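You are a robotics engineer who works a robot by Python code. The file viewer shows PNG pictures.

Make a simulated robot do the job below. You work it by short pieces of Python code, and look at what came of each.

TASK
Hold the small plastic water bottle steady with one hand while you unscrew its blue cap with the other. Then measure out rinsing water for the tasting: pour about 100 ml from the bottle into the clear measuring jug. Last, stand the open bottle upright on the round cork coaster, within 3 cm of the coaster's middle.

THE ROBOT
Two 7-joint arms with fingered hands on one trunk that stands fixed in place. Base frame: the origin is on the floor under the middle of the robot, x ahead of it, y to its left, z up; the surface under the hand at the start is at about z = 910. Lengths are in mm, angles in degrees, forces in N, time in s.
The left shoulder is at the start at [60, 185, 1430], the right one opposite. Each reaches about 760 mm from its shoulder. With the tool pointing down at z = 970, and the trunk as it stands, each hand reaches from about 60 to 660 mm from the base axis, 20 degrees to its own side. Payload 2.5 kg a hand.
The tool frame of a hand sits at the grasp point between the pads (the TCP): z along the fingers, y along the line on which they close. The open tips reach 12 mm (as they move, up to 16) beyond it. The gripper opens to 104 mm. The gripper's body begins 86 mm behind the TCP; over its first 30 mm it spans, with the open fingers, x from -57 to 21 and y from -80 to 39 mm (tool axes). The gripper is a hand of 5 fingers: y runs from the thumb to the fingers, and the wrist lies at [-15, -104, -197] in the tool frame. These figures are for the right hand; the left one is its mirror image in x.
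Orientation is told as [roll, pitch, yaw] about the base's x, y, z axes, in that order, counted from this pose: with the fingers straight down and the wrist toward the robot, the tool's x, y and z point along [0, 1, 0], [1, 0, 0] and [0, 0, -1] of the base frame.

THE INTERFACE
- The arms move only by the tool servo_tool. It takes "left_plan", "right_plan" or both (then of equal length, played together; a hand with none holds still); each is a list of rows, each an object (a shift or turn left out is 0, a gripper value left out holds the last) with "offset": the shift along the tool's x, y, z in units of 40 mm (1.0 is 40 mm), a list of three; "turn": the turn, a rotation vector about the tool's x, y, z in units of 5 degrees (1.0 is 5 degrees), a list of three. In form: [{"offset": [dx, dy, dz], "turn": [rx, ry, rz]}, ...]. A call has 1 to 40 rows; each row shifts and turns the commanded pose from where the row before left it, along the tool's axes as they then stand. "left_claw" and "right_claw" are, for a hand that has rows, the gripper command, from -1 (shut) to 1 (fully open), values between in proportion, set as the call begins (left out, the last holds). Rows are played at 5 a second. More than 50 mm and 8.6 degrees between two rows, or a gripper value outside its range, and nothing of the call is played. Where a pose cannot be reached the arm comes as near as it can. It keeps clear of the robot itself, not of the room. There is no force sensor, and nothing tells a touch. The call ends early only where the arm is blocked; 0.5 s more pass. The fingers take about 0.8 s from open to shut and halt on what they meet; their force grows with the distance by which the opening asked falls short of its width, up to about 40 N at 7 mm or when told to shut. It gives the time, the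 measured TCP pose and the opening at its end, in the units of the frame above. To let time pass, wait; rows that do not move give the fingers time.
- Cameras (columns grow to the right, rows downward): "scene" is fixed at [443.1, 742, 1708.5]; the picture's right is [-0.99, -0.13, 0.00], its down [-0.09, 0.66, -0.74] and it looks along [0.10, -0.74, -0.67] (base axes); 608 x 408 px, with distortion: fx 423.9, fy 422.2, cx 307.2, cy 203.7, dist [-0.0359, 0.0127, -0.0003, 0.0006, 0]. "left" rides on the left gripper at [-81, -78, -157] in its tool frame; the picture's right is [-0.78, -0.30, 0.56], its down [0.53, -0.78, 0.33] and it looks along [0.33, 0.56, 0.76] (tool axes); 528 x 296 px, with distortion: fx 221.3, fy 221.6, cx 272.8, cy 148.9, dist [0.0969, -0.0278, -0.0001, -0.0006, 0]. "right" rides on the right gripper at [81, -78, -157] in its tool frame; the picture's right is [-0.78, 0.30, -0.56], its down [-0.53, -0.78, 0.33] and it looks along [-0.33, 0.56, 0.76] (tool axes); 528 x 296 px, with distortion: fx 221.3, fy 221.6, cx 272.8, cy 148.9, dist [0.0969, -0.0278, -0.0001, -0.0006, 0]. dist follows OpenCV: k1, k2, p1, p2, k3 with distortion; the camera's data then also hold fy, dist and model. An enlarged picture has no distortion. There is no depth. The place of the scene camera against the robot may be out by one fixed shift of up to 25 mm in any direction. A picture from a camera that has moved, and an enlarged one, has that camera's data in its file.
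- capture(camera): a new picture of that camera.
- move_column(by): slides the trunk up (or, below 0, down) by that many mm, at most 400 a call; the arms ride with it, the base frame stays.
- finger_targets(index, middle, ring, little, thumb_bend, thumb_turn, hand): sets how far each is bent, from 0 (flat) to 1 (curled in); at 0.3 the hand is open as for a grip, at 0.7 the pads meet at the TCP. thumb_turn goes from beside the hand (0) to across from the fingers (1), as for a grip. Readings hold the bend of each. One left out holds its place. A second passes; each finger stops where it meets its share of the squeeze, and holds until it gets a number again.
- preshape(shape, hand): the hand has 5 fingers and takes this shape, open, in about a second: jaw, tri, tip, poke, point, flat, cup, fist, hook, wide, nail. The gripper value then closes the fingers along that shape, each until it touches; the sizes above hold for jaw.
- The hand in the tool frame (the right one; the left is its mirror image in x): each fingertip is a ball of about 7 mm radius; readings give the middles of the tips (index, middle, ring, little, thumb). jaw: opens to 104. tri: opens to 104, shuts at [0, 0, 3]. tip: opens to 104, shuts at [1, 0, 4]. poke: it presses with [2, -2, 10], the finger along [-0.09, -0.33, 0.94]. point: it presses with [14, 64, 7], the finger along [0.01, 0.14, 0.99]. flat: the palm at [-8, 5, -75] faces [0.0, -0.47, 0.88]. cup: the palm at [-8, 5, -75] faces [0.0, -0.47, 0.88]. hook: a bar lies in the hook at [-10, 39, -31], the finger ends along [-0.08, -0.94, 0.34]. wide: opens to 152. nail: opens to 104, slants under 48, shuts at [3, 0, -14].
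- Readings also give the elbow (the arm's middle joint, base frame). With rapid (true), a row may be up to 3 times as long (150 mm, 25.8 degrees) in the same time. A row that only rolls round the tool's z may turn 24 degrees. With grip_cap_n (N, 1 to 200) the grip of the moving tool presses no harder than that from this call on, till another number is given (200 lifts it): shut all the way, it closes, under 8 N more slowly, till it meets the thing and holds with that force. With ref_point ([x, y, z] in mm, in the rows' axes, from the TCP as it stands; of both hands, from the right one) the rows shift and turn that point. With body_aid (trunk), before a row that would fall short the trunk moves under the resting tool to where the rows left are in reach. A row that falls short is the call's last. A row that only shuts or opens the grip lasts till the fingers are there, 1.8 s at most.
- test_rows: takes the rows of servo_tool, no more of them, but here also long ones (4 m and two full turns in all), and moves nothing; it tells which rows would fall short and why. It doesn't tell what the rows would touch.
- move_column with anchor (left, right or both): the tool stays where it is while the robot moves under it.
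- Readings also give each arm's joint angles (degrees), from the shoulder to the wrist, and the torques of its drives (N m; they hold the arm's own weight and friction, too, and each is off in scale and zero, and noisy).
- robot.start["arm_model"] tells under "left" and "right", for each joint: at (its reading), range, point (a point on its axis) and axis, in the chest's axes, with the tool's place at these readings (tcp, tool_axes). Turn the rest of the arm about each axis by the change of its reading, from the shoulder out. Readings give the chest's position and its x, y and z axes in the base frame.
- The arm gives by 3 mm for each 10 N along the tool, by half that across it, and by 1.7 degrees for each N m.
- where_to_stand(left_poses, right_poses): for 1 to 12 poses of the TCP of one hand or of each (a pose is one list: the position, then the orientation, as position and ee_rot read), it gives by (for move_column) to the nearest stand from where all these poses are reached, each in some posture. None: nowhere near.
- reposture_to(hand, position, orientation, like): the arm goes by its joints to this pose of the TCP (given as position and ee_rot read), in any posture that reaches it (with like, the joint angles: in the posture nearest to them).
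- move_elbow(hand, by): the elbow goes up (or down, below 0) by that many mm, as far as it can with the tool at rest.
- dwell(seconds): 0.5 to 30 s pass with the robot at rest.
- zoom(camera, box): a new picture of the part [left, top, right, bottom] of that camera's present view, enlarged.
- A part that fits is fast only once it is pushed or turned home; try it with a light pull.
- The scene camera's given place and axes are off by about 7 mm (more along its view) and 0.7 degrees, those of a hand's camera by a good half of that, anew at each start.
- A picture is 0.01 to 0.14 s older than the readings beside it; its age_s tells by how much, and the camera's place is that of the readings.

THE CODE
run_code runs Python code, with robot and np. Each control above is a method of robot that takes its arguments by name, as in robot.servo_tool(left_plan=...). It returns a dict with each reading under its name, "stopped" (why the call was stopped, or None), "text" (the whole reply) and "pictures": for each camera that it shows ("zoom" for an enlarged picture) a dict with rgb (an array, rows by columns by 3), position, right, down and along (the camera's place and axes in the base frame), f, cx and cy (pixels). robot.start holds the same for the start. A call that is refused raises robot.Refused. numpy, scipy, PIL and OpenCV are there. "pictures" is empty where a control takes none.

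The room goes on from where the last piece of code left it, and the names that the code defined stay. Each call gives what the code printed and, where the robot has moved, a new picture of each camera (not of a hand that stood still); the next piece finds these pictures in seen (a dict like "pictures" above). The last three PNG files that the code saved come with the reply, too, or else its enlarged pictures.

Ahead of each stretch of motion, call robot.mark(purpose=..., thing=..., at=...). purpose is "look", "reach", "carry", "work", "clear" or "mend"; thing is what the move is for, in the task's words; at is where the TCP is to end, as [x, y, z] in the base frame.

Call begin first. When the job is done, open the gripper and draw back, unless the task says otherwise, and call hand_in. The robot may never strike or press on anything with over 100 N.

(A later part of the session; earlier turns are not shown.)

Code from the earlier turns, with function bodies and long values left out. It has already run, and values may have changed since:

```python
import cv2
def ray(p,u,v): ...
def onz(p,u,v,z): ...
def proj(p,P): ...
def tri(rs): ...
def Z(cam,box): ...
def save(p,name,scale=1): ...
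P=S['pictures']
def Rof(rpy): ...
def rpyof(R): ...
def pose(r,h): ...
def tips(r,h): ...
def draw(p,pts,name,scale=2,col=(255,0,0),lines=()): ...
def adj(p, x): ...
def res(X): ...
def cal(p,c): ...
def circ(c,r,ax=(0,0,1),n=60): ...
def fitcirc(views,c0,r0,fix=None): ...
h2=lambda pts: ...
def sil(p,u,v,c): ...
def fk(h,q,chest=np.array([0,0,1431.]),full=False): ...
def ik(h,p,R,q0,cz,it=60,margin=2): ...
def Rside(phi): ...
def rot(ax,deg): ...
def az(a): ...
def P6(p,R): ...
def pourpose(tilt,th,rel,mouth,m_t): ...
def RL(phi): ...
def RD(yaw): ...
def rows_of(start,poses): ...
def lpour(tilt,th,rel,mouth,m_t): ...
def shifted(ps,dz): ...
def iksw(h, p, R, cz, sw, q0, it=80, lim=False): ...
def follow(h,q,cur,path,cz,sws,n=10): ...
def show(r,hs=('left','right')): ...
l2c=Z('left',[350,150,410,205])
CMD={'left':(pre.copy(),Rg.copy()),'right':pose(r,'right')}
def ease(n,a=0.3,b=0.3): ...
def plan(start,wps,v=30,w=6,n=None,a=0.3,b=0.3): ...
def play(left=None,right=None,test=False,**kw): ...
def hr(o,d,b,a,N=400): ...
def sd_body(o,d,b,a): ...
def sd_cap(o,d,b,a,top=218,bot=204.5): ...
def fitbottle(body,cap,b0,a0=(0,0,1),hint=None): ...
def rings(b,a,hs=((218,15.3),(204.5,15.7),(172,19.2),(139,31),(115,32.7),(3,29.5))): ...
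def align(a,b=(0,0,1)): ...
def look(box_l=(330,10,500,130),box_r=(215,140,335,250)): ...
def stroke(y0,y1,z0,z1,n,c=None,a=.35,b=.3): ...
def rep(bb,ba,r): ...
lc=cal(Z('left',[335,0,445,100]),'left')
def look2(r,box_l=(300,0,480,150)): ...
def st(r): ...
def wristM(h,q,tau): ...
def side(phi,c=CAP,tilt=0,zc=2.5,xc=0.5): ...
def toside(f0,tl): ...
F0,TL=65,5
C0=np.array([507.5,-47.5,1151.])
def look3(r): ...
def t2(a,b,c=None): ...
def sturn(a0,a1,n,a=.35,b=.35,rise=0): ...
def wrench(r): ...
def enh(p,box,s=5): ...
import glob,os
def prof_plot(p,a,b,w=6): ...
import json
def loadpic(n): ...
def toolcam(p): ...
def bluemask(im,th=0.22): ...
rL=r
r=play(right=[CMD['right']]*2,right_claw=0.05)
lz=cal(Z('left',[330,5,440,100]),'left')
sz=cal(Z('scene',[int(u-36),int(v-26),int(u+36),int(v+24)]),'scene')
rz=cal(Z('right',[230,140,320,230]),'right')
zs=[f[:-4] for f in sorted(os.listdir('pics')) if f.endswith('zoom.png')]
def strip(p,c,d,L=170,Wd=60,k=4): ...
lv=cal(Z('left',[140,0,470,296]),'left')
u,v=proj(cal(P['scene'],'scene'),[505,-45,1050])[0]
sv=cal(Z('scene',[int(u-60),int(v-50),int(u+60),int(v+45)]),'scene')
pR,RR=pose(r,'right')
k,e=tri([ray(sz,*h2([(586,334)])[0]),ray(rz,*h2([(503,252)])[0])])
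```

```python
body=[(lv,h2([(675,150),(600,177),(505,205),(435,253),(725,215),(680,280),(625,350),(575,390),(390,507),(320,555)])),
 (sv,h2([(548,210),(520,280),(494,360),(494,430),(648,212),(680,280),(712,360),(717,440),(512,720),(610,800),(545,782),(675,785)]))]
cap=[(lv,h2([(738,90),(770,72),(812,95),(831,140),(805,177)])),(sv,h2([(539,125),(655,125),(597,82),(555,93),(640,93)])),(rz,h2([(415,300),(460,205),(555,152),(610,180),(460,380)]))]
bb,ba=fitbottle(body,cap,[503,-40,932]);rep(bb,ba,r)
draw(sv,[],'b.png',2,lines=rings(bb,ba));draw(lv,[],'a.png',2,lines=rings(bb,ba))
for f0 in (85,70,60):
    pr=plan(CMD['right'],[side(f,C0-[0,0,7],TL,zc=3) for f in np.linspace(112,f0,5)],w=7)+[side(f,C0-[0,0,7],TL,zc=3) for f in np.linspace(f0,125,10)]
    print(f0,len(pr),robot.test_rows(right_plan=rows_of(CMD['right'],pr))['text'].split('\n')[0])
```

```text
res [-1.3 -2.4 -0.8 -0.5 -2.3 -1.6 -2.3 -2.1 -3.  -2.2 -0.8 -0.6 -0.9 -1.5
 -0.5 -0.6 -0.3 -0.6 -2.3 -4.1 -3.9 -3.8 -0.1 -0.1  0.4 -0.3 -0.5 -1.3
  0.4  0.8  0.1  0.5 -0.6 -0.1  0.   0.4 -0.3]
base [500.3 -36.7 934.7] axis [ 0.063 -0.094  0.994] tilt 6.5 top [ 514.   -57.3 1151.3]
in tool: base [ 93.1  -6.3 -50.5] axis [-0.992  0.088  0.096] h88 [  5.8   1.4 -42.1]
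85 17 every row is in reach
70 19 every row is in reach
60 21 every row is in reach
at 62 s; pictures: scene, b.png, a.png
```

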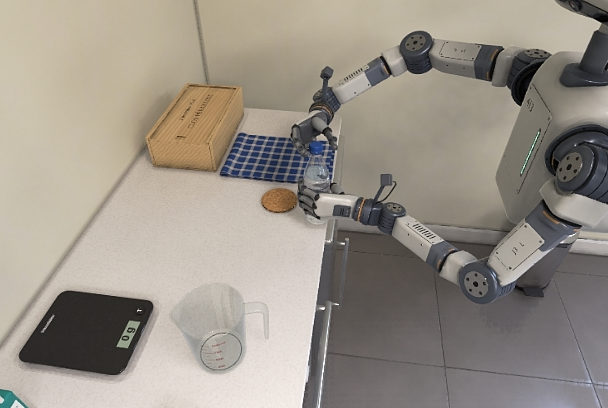

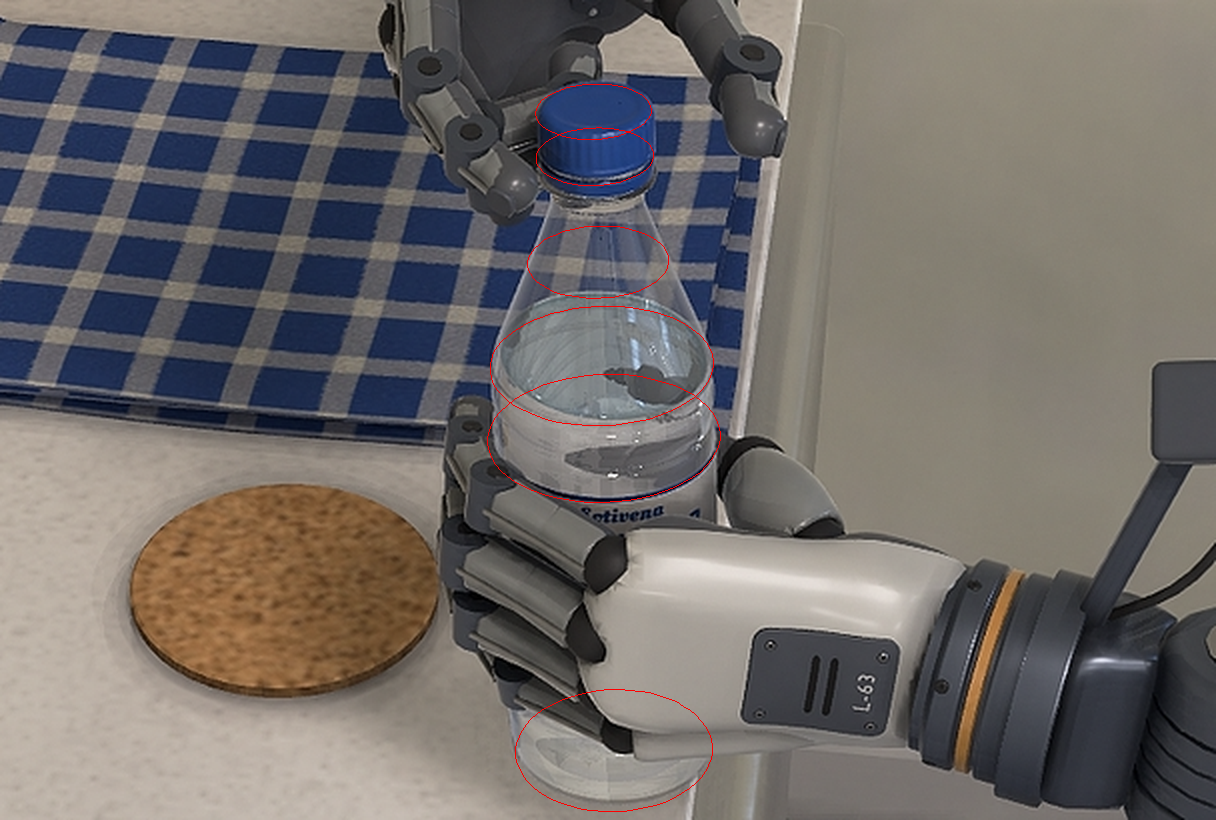

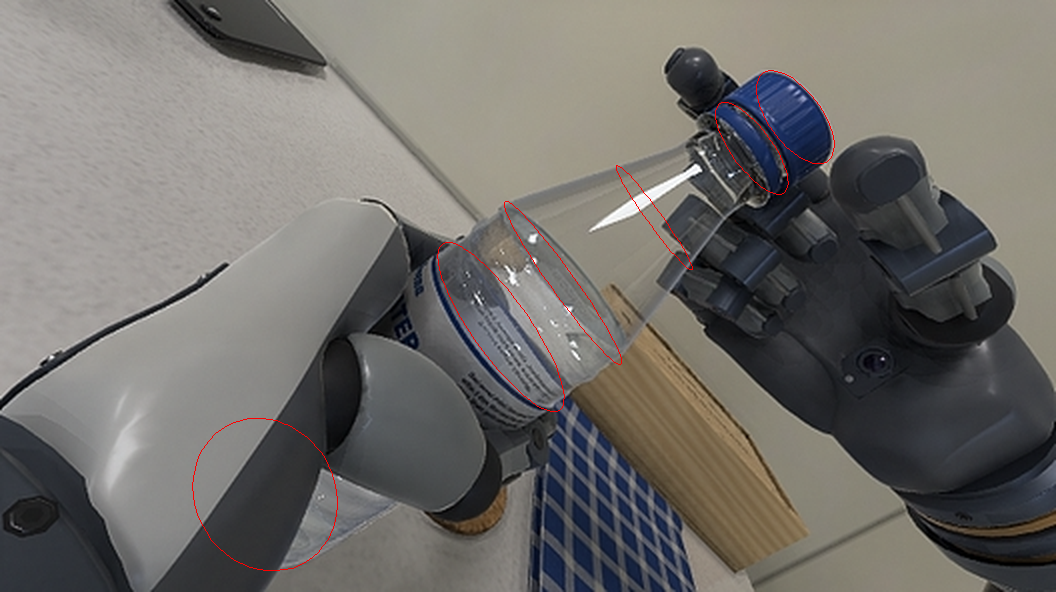

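```python
top=np.array([514,-58.3,1151.3]);a_=np.array([0.055,-0.075,1]);a_/=np.linalg.norm(a_)
A=align(a_)
pL2=C0+A@(CMD['left'][0]-top);RL2=A@CMD['left'][1]
pl=plan(CMD['left'],[(pL2,RL2)],n=4,a=.4,b=.4)
F0=66
pr=[side(119+(F0-119)*s,C0+[-0.5,-1,-7.5],TL,zc=3.5,xc=0.8) for s in ease(12,.4,.3)]
t=play(left=pl,right=pr,test=True)
if 'short' not in t:
    robot.mark(purpose='reach',thing='blue cap',at=pr[-1][0].round().tolist())
    r=play(left=pl,right=pr);st(r)
    lv,sv,rv=look3(r)
```

```text
12 rows: every row is in reach
left fingertips at the last pose, as now bent (base frame): [[549.0, -64.0, 1038.0], [542.0, -69.0, 1020.0], [550.0, -64.0, 1004.0], [547.0, -51.0, 989.0], [520.0, -87.0, 1030.0]]
right fingertips at the last pose, as now bent (base frame): [[539.0, -62.0, 1143.0], [482.0, -94.0, 1138.0], [475.0, -102.0, 1123.0], [472.0, -107.0, 1113.0], [475.0, -34.0, 1143.0]]
left err [ 1.2  0.3 -0.3] [-0.1  0.   0. ]
right err [-0.3 -1.  -0.7] [ 0.  -0.  -0.1]
t 64.7 stopped None chest [0.1, 0.1, 1299.3]
left [533.1, -76.4, 1030.1] [-94.1, -5.4, 41.0] w 32.5 q [18.5, 5.5, -54.3, 74.4, 87.4, 40.1, 19.6] el [155.1, 195.6, 1048.2]
right [505.3, -52.7, 1142.3] [85.0, 0.0, -24.1] w 55.6 q [63.1, 57.9, -93.5, 117.1, -41.5, -36.0, -160.9] el [204.7, -402.2, 1226.4]
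 Rtips [[-0.6, 33.9, 3.5], [-9.3, -4.9, -48.8], [0.2, -34.6, 2.9]] 
 Ltips [[-6.1, 20.8, 1.6], [10.8, 12.4, 0.1], [27.2, 16.6, -0.4], [43.0, 22.9, -12.6], [-1.1, -15.8, 0.4]] 32.5 [533.1, -76.4, 1030.1] [-94.1, -5.4, 41.0] 
 tq [6.68, 1.03, 3.77, 1.77, -0.61, -0.07, 0.03] [8.82, -3.2, 1.56, 6.45, -1.18, 0.71, -0.05]
at 65 s; pictures: scene, right, left, a.png, b.png, c.png
```

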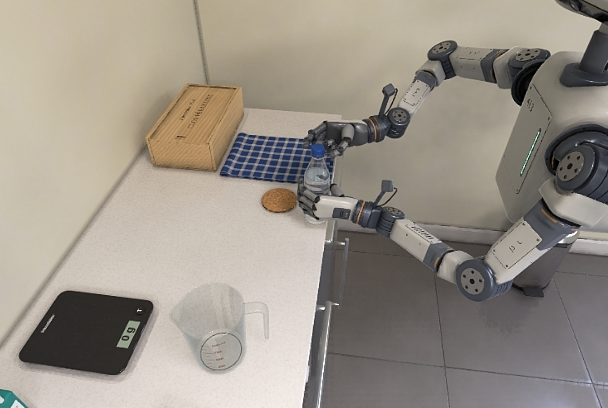

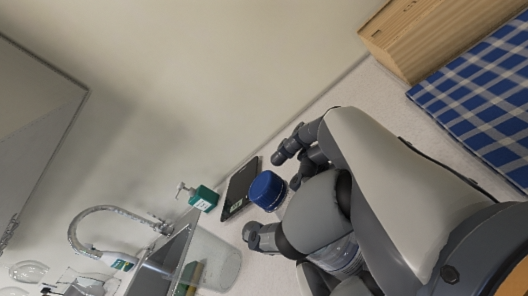

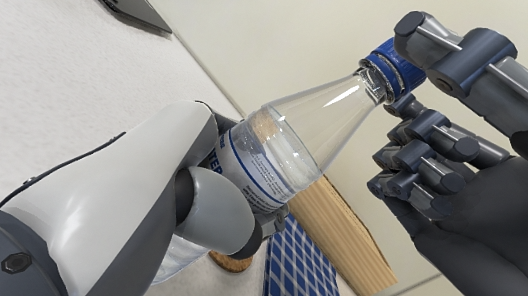

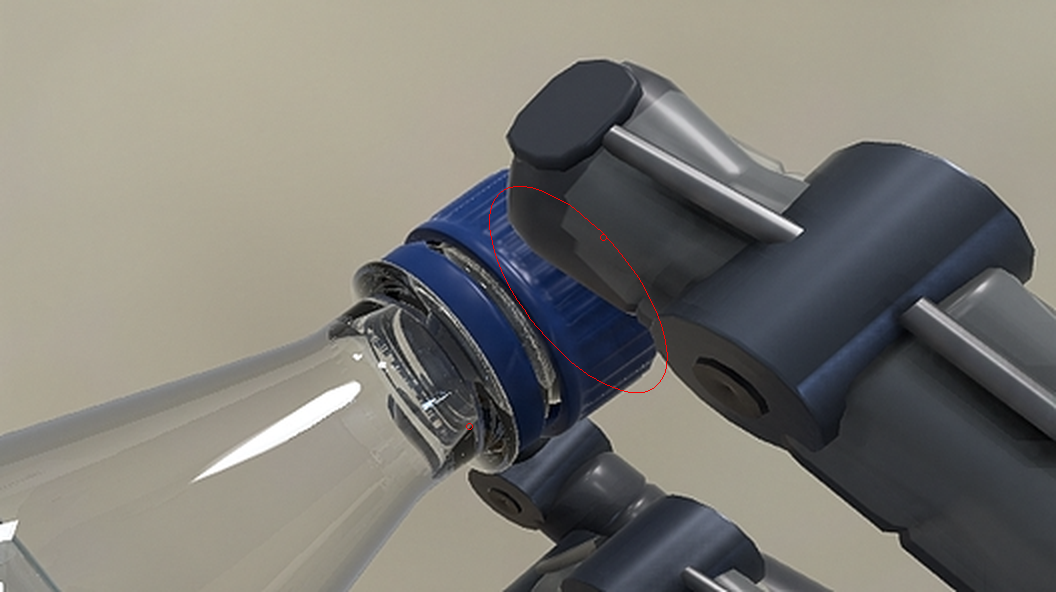

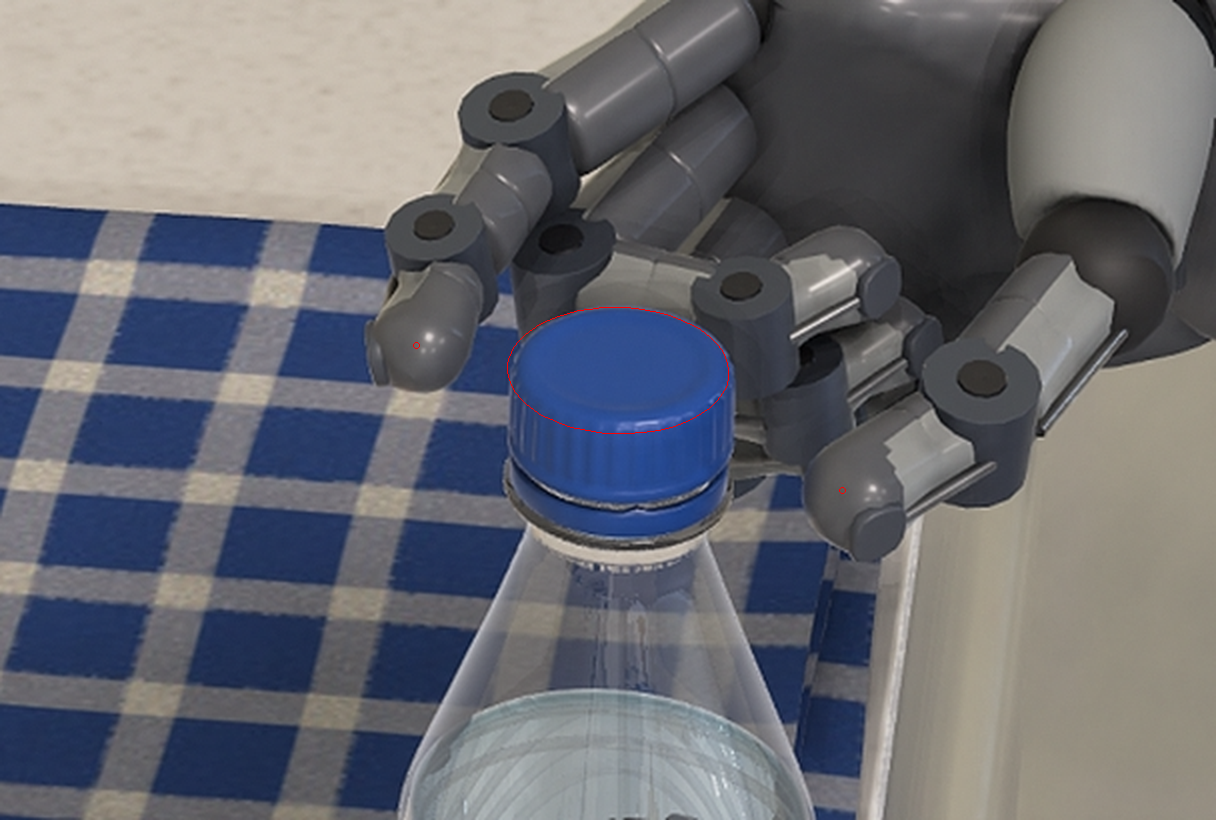

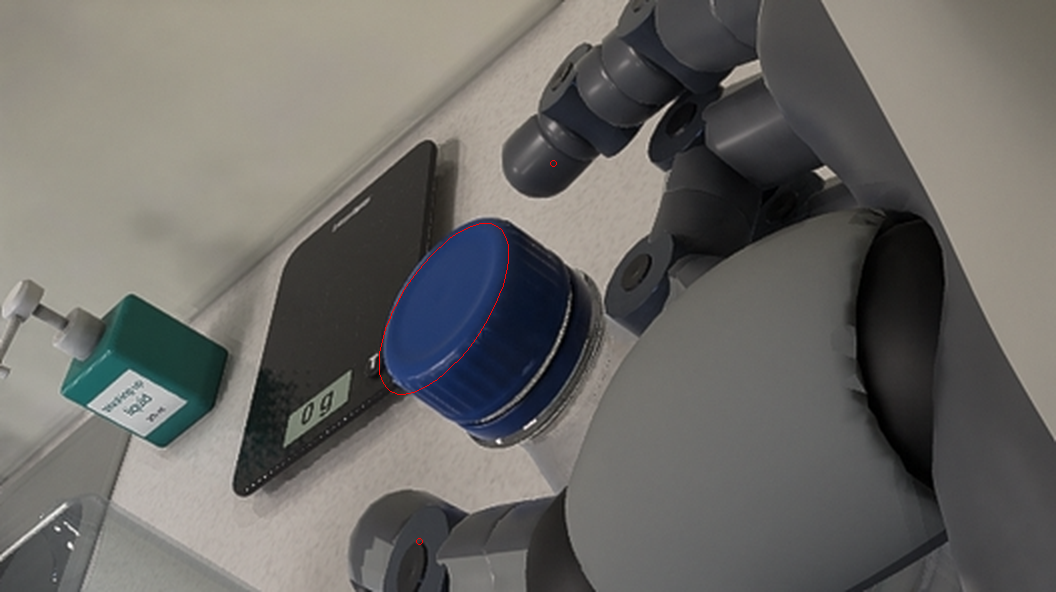

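```python
pR,RR=pose(r,'right')
print('index',t2((422,341),(542,160)));print('thumb',t2((855,493),(405,546)));print('cap top',t2((621,369),(447,303)))
zs=[f[:-4] for f in sorted(os.listdir('pics')) if f.endswith('zoom.png')]
cand=[n for n in zs if abs(json.load(open(f'pics/{n}.json'))['f']-sv['f'])<5];print(cand)
old=loadpic(cand[0])
def col(p,u0,w=20): return p['rgb'][140:300,u0-w:u0+w+1]
a_,b_=col(old,316),col(sv,310)
save(np.hstack([a_,b_]),'a.png',6)
for c_ in (a_,b_):
    f=c_[:,8:-18].astype(float).mean(1);bl=(f[:,2]-f[:,0])/(f.sum(1)+1);x=np.arange(0,159,.05);y=np.interp(x,np.arange(160),bl)
    print(x[np.where(np.diff((y>0.22).astype(int))!=0)[0]].round(2), 'hl',np.argmax(f.sum(1)[55:90])+55)
```

```text
index (array([ 537.1,  -62.5, 1143.3]), array([ 1.3, 33. ,  3.9]), [0.5, 0.5])
thumb (array([ 473.6,  -34.4, 1143.4]), array([  1.4, -36.4,   3.6]), [0.6, 0.6])
cap top (array([ 507.4,  -48.5, 1150.7]), array([8.8, 0.1, 4. ]), [0.2, 0.2])
['136_zoom', '142_zoom', '146_zoom', '152_zoom', '171_zoom', '184_zoom']
[ 15.55 113.65 117.4  130.55] hl 75
[ 14.15 110.7  114.5  127.6 ] hl 72
at 65 s; pictures: a.png
```

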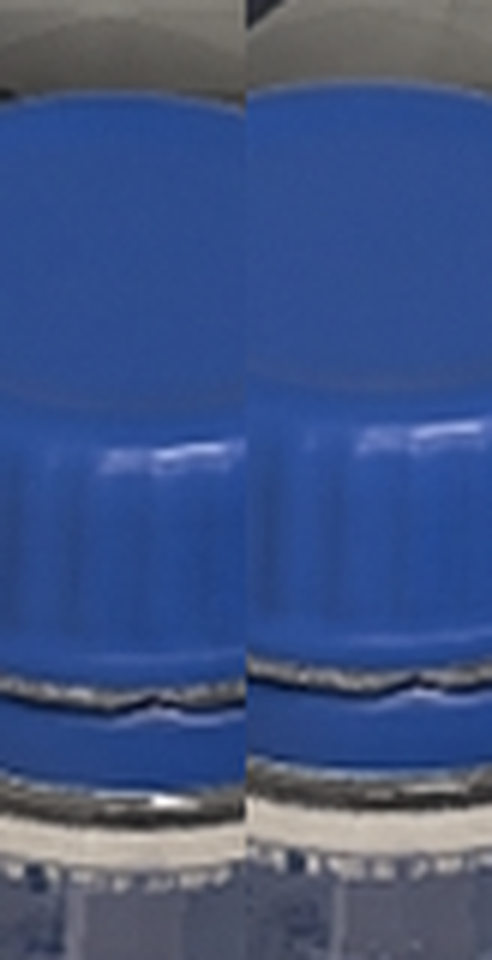

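```python
p0,Ra=CMD['right'];p1=p0+Ra@np.array([0.5,1.5,5.3])
robot.mark(purpose='work',thing='blue cap',at=p1.round().tolist())
r=play(right=[(p1,Ra)])
TL0=np.array(r['left_joint torques']);TR0=(r['right_joint angles'],r['right_joint torques'])
r=play(right=[(p1,Ra)],right_claw=-1,grip_cap_n=200);st(r);wrench(r);print(r['right_bend'])
lvA,svA,rvA=look3(r)
CS=p1+Ra@np.array([0,0,0.]);RS0=Ra.copy();PS0=p1.copy()
r=play(right=sturn(0,9,3,.3,.3));st(r);wrench(r);print(r['right_bend'])
lv,sv,rv=look3(r)
save(np.vstack([np.hstack([lvA['rgb'],lv['rgb']]),np.hstack([rvA['rgb'],rv['rgb']])]),'a.png',1.3)
save(np.hstack([svA['rgb'],sv['rgb']]),'b.png',1.2)
save(np.hstack([enh(svA,(240,140,385,280),4),enh(sv,(240,140,385,280),4)]),'c.png')
```

```text
right err [-1.6 -0.2  0.3] [-0.   0.2  0.1]
t 65.4 stopped None chest [0.1, 0.1, 1299.3]
right [507.5, -47.7, 1143.3] [84.9, 0.2, -23.9] w 55.6 q [63.4, 56.6, -93.5, 116.4, -40.7, -36.3, -161.4] el [208.3, -398.0, 1224.9]
right err [-0.5  2.  -0. ] [-0.1  0.  -0.1]
t 67.5 stopped None chest [0.1, 0.2, 1299.3]
right [508.6, -45.5, 1143.0] [84.9, 0.0, -24.1] w 22.9 q [63.4, 56.4, -93.6, 116.5, -40.5, -36.7, -161.7] el [206.7, -398.3, 1225.4]
 Rtips [[0.1, 18.7, 3.4], [-8.1, -4.2, -54.2], [0.9, -12.7, 1.5]] 
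 Ltips [[-6.5, 20.7, 1.5], [10.8, 12.4, 0.1], [27.5, 19.8, 0.8], [41.1, 25.7, -13.1], [0.4, -15.8, -0.4]] 31.6 [531.1, -77.4, 1030.2] [-93.6, -5.9, 41.3] 
 tq [6.94, 3.53, 3.91, 1.38, -0.31, -0.67, 0.0] [8.48, -3.04, 2.62, 6.84, -0.88, 1.15, 0.3]
on bottle F,Tz [ 0.17 -2.56 -0.21  0.07]
right dM tool [-0.62 -0.16  0.14]
[0.61, 0.98, 0.99, 1.0, 0.62, 1.0]
right err [-1.1  3.1 -0.7] [-0.1  0.2  0. ]
t 68.6 stopped None chest [0.1, 0.2, 1299.3]
right [508.0, -44.4, 1142.3] [84.8, 0.2, -15.0] w 21.8 q [60.9, 57.9, -88.1, 110.6, -54.0, -20.7, -149.0] el [202.0, -403.5, 1222.9]
 Rtips [[0.6, 13.9, 1.2], [-7.8, -1.9, -61.3], [1.0, -8.8, 0.5]] 
 Ltips [[-5.9, 20.3, 1.5], [10.8, 12.4, 0.1], [26.6, 18.2, 0.6], [41.6, 26.6, -13.8], [0.9, -17.6, 0.5]] 31.5 [530.9, -79.3, 1030.1] [-93.3, -6.5, 41.1] 
 tq [7.61, 6.49, 3.97, 0.09, 0.0, -1.19, 0.04] [8.76, -2.07, 3.59, 5.98, -0.46, 1.84, 0.71]
on bottle F,Tz [ 0.05 -5.5   0.28 -0.07]
right dM tool [-1.12 -0.14  0.17]
[0.67, 1.0, 1.0, 1.0, 0.63, 1.0]
at 69 s; pictures: scene, right, left, a.png, b.png, c.png
```

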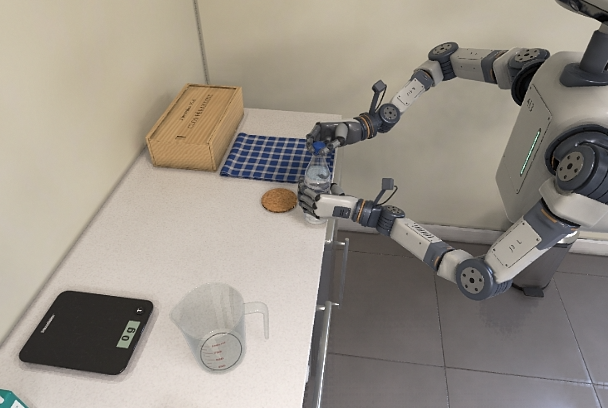

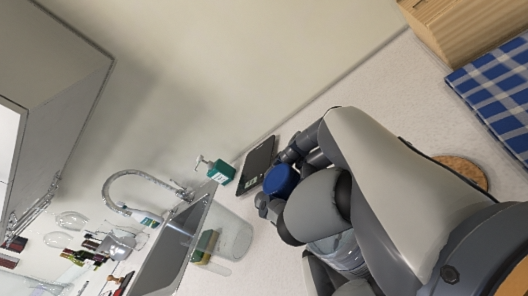

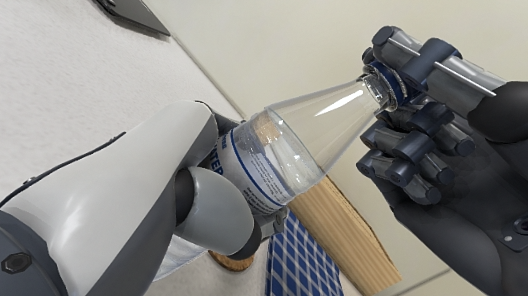

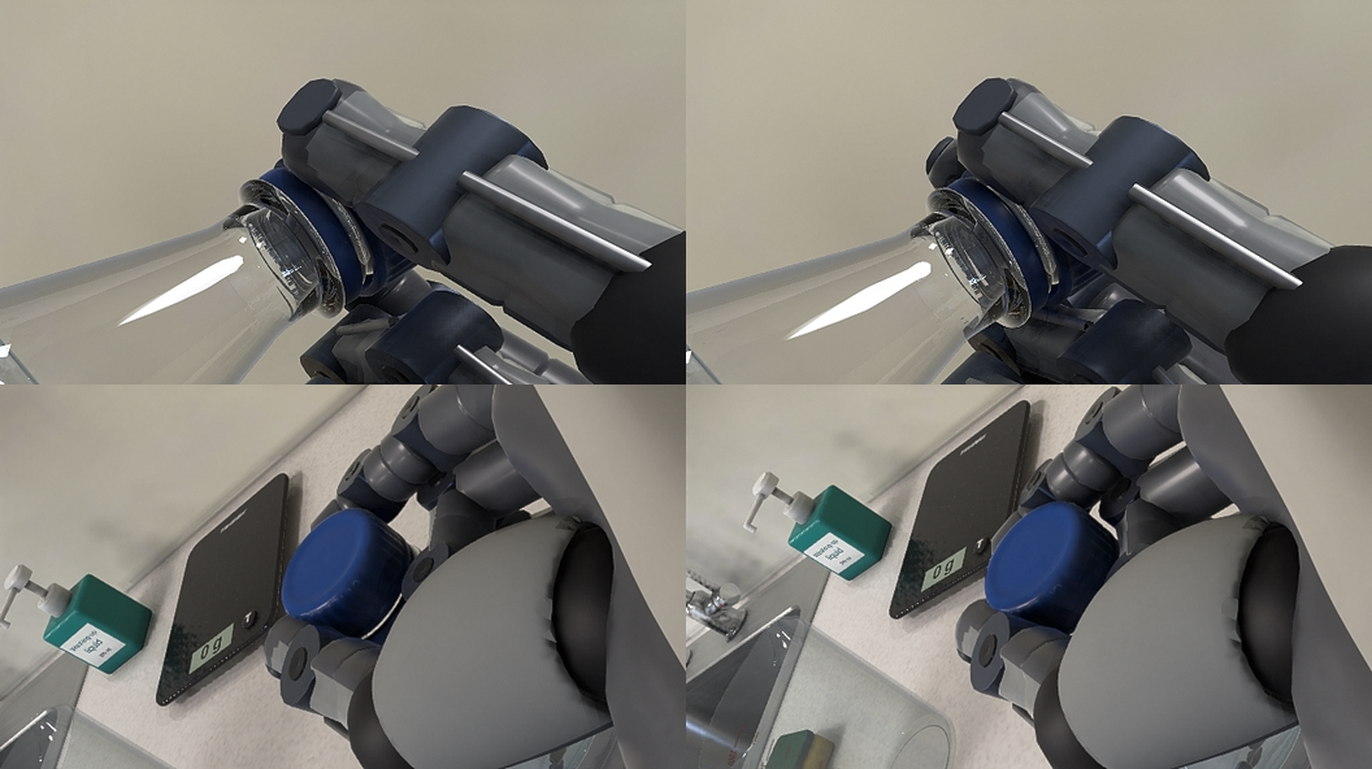

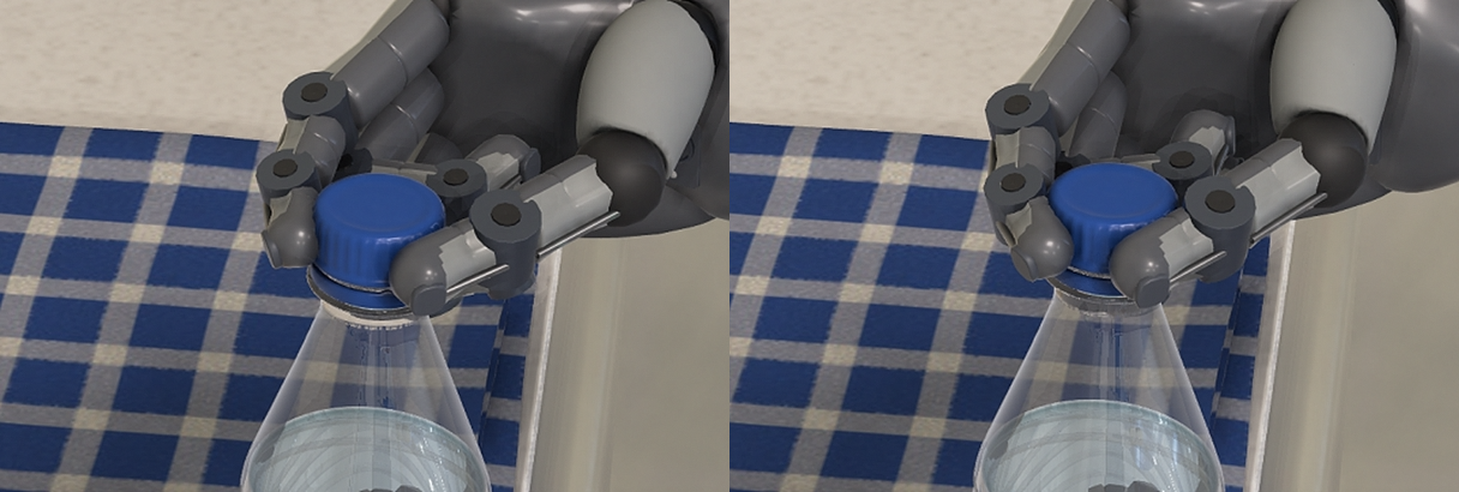

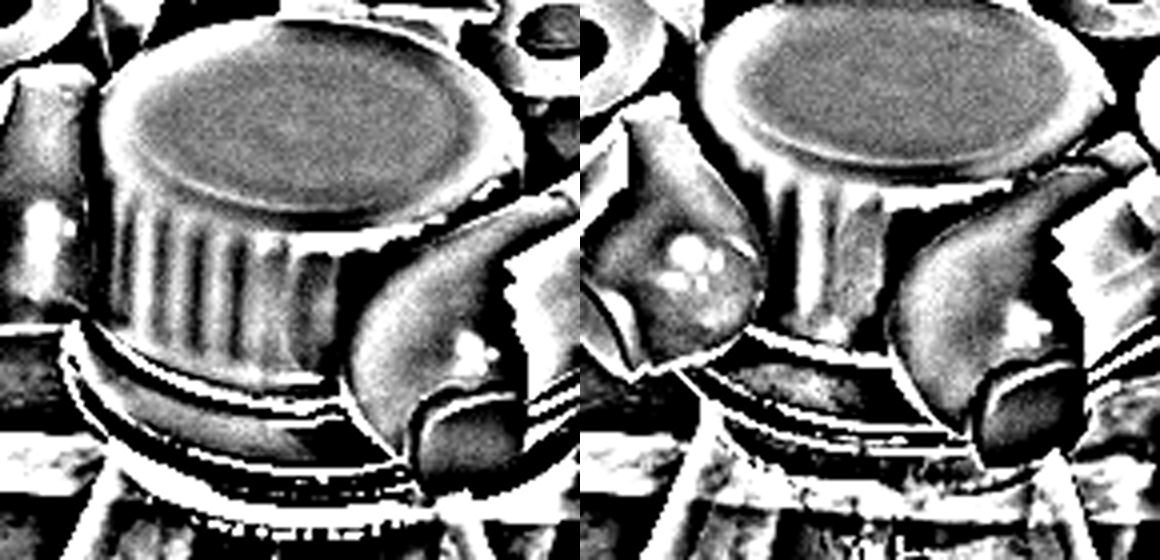

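```python
r=play(right=[CMD['right']],right_claw=-1,grip_cap_n=60);st(r);wrench(r);print(r['right_bend']);print(r['text'])
```

```text
right err [-1.1  3.1 -0.9] [-0.1  0.2  0. ]
t 68.9 stopped None chest [0.2, 0.1, 1299.3]
right [508.0, -44.4, 1142.1] [84.8, 0.2, -15.0] w 21.8 q [60.9, 57.9, -88.1, 110.6, -53.9, -20.7, -149.0] el [202.0, -403.5, 1222.9]
 Rtips [[0.6, 13.9, 1.2], [-7.8, -1.9, -61.3], [1.0, -8.8, 0.5]] 
 Ltips [[-5.9, 20.3, 1.5], [10.8, 12.4, 0.1], [27.0, 19.0, -0.1], [41.6, 26.6, -13.8], [0.9, -17.6, 0.5]] 31.6 [530.9, -79.4, 1030.0] [-93.3, -6.5, 41.1] 
 tq [7.5, 6.37, 4.31, 0.02, -0.07, -1.15, 0.04] [8.88, -2.0, 3.67, 6.13, -0.39, 1.76, 0.74]
on bottle F,Tz [-0.59 -5.54  0.1   0.03]
right dM tool [-0.98 -0.02  0.08]
[0.67, 1.0, 1.0, 1.0, 0.63, 1.0]
t: 68.9
left_position: [530.9, -79.4, 1030.0]
left_ee_rot: [-93.3, -6.5, 41.1]
left_width: 31.6
left_shape: jaw
left_bend: [0.61, 0.69, 0.61, 0.58, 0.56, 1.0]
left_fingertips: [[-5.9, 20.3, 1.5], [10.8, 12.4, 0.1], [27.0, 19.0, -0.1], [41.6, 26.6, -13.8], [0.9, -17.6, 0.5]]
left_joint angles: [18.4, 4.9, -54.2, 74.3, 87.7, 40.1, 17.4]
left_joint torques: [8.88, -2.0, 3.67, 6.13, -0.39, 1.76, 0.74]
left_elbow: [158.4, 194.0, 1047.5]
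right_position: [508.0, -44.4, 1142.1]
right_ee_rot: [84.8, 0.2, -15.0]
right_width: 21.8
right_shape: tip
right_bend: [0.67, 1.0, 1.0, 1.0, 0.63, 1.0]
right_fingertips: [[0.6, 13.9, 1.2], [-7.8, -1.9, -61.3], [-24.7, -3.6, -66.1], [-37.4, -5.8, -70.5], [1.0, -8.8, 0.5]]
right_joint angles: [60.9, 57.9, -88.1, 110.6, -53.9, -20.7, -149.0]
right_joint torques: [7.5, 6.37, 4.31, 0.02, -0.07, -1.15, 0.04]
right_elbow: [202.0, -403.5, 1222.9]
right joints allow a turn about the tool's z of: [60.0, -150.0]
trunk travel left (down, up): [-695.0, 245.0]
chest position: [0.2, 0.1, 1299.3]
chest axes: [[1.0, 0.0, -0.0004], [0.0, 1.0, 0.0], [0.0004, 0.0, 1.0]]
at 69 s; pictures: scene
```

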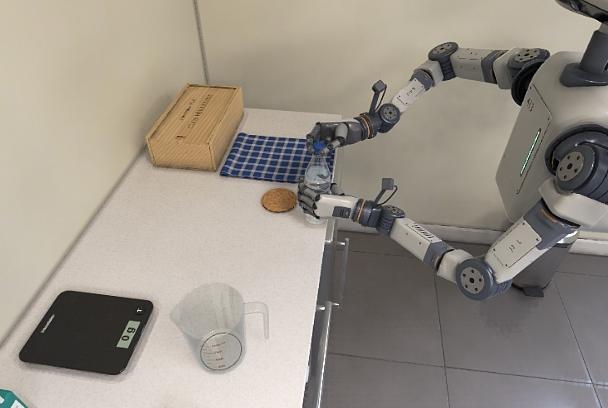

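```python
PS0,RS0=CMD['right'];CS=PS0+RS0@np.array([0,2,-11.])
def sp(a): Q=rot([0,0,1],a);return (CS+Q@(PS0-CS),Q@RS0)
pr=[sp(a) for a in (9,24,38,44,44)]
t=play(right=pr,test=True)
def gap(r):
    lz=cal(Z('left',[335,20,440,115]),'left')
    u,v=proj(cal(P['scene'],'scene'),[507,-50,1140])[0];sz=cal(Z('scene',[int(u-36),int(v-26),int(u+36),int(v+24)]),'scene')
    rz=cal(Z('right',[230,140,320,230]),'right');save(lz,'a.png',2);save(sz,'b.png',2);save(rz,'c.png',2);return lz,sz,rz
if 'short' not in t:
    r=play(right=pr,rapid=True);st(r);wrench(r);print(r['right_bend'])
    lz,sz,rz=gap(r)
```

```text
5 rows: every row is in reach
right fingertips at the last pose, as now bent (base frame): [[513.0, -42.0, 1144.0], [529.0, -104.0, 1141.0], [530.0, -111.0, 1124.0], [532.0, -117.0, 1113.0], [492.0, -54.0, 1144.0]]
right err [ 1.5  3.5 -1.6] [-0.2  0.2 -0.8]
t 70.8 stopped None chest [0.2, 0.1, 1299.3]
right [502.6, -46.5, 1141.4] [84.9, 0.3, 28.2] w 18.2 q [40.7, 17.0, -8.9, 61.1, -76.8, 82.8, -171.7] el [242.4, -262.3, 1116.6]
 Rtips [[2.5, 10.7, 0.7], [-7.8, -1.9, -62.7], [3.2, -10.0, 0.3]] 
 Ltips [[-4.8, 21.4, 2.0], [10.8, 12.4, 0.1], [27.0, 19.0, -0.1], [42.6, 24.3, -13.2], [0.4, -16.3, -0.2]] 31.6 [531.2, -79.3, 1030.5] [-92.7, -6.6, 41.7] 
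 tq [10.0, 3.71, 2.52, 4.88, 1.54, 0.66, 0.08] [8.88, -1.03, 3.09, 5.69, -0.42, 1.38, 0.85]
on bottle F,Tz [ 0.13 -6.22  1.08  0.51]
right dM tool [ 0.73  0.47 -0.24]
[0.71, 1.0, 1.0, 1.0, 0.63, 1.0]
at 71 s; pictures: scene, right, a.png, b.png, c.png
```

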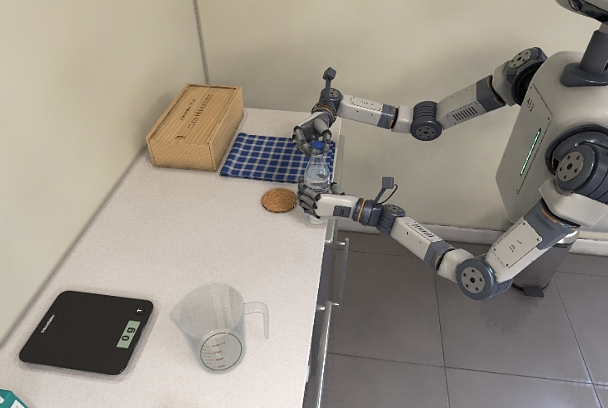

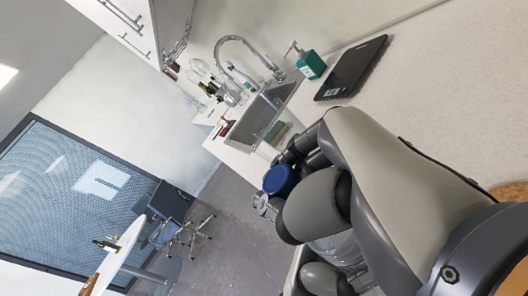

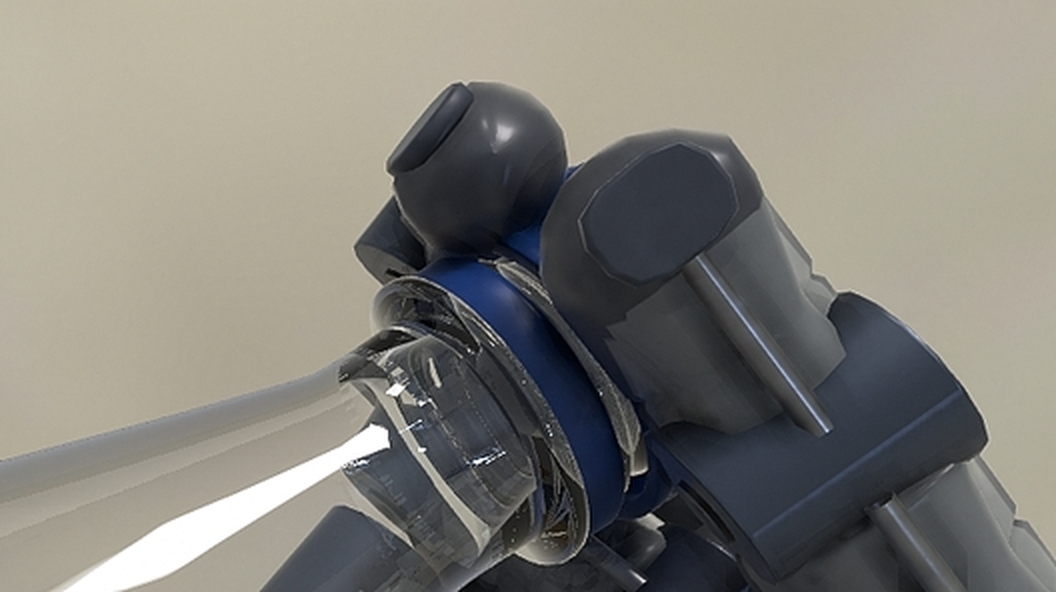

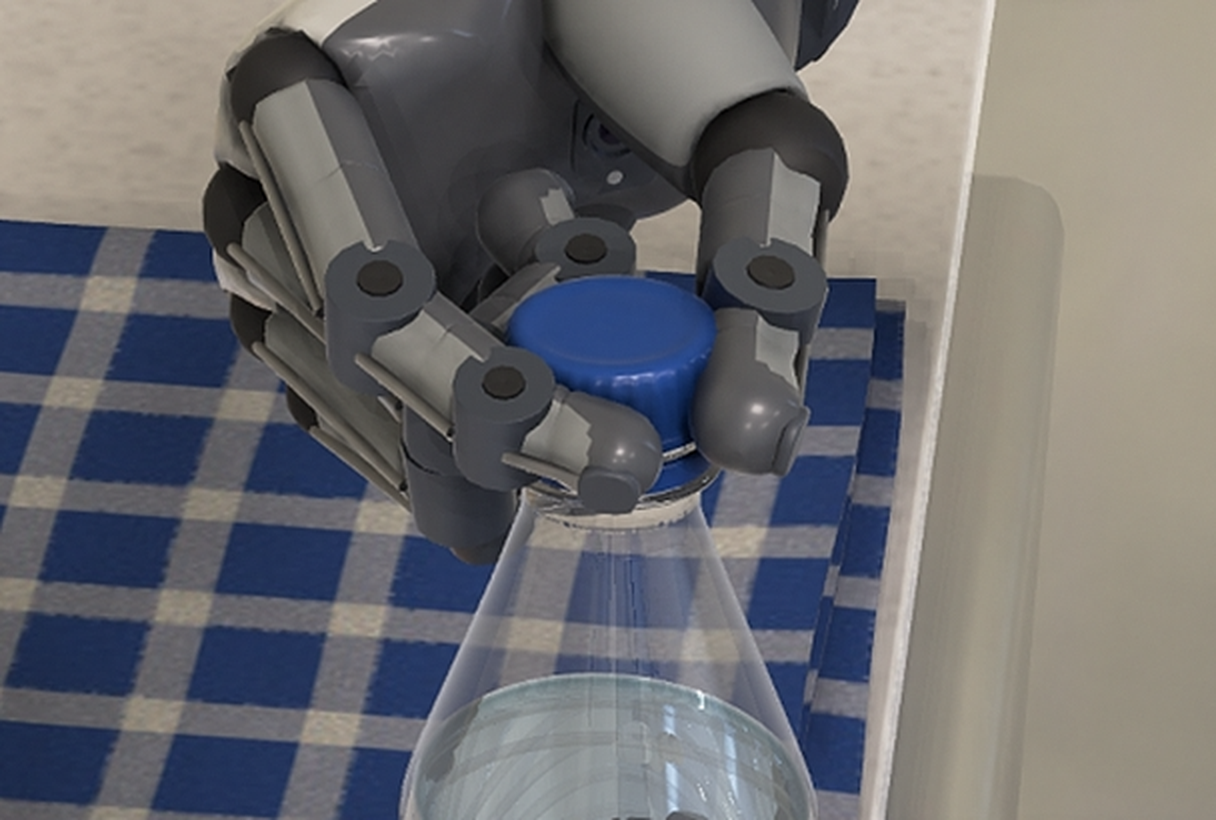

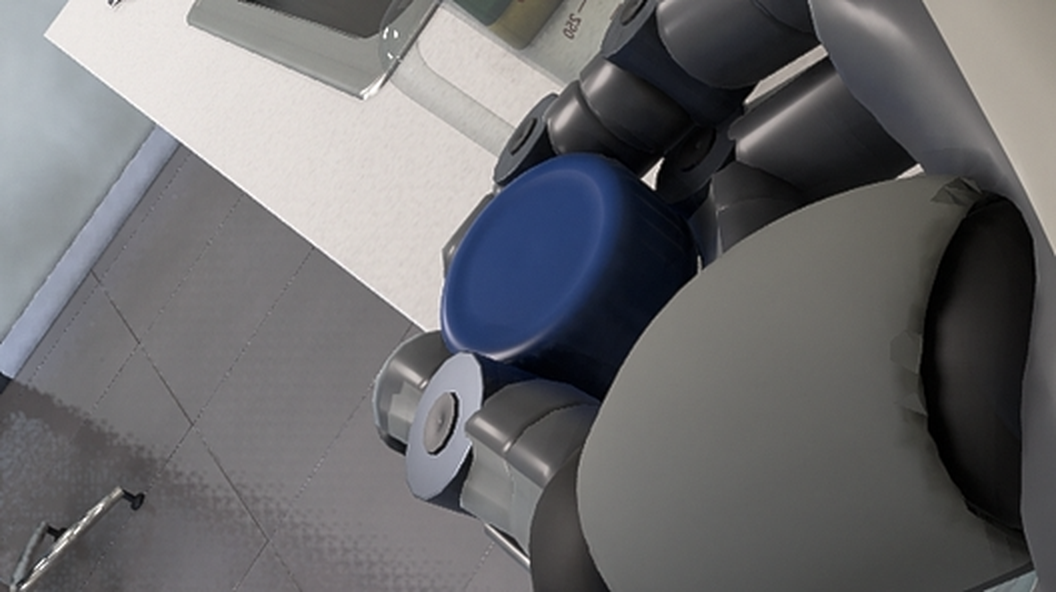

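```python
rL=r
p0,Ra=CMD['right']
r=play(right=[(p0-3*Ra[:,2],Ra),(p0-8*Ra[:,2],Ra)],right_claw=0.05);st(r)
TL0=np.array(r['left_joint torques']);TR0=(r['right_joint angles'],r['right_joint torques']);wrench(rL)
lz=cal(Z('left',[330,5,440,100]),'left');save(lz,'a.png',2)
u,v=proj(cal(P['scene'],'scene'),[507,-50,1140])[0];sz=cal(Z('scene',[int(u-36),int(v-26),int(u+36),int(v+24)]),'scene')
old=loadpic('171_zoom')
save(np.hstack([old['rgb'][130:290,220:370],sz['rgb'][130:290,220:370]]),'b.png',5)
save(np.hstack([enh(old,(220,130,370,290),5),enh(sz,(220,130,370,290),5)]),'c.png')
```

```text
right err [-0.9  0.4  0.6] [0.1 0.3 0.1]
t 72.4 stopped None chest [0.1, 0.2, 1299.6]
right [504.1, -56.6, 1144.3] [85.2, 0.2, 29.1] w 55.5 q [42.3, 12.2, 1.3, 57.4, -85.7, 90.4, -172.4] el [251.5, -241.0, 1121.8]
 Rtips [[-0.2, 34.2, 4.3], [-8.3, -3.9, -48.0], [0.2, -35.0, 2.8]] 
 Ltips [[-4.8, 21.4, 2.0], [10.8, 12.4, 0.1], [27.1, 17.8, -1.6], [43.1, 23.6, -13.1], [-0.5, -16.0, -0.1]] 32.1 [531.4, -75.1, 1030.3] [-94.3, -5.5, 41.0] 
 tq [9.45, 1.63, 1.05, 5.36, 1.15, 0.08, -0.03] [9.13, -3.76, 1.7, 6.37, -1.17, 0.69, -0.03]
on bottle F,Tz [ 0.9  -6.45  1.49  0.52]
right dM tool [ 0.64  0.31 -0.09]
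at 72 s; pictures: scene, right, left, a.png, b.png, c.png
```

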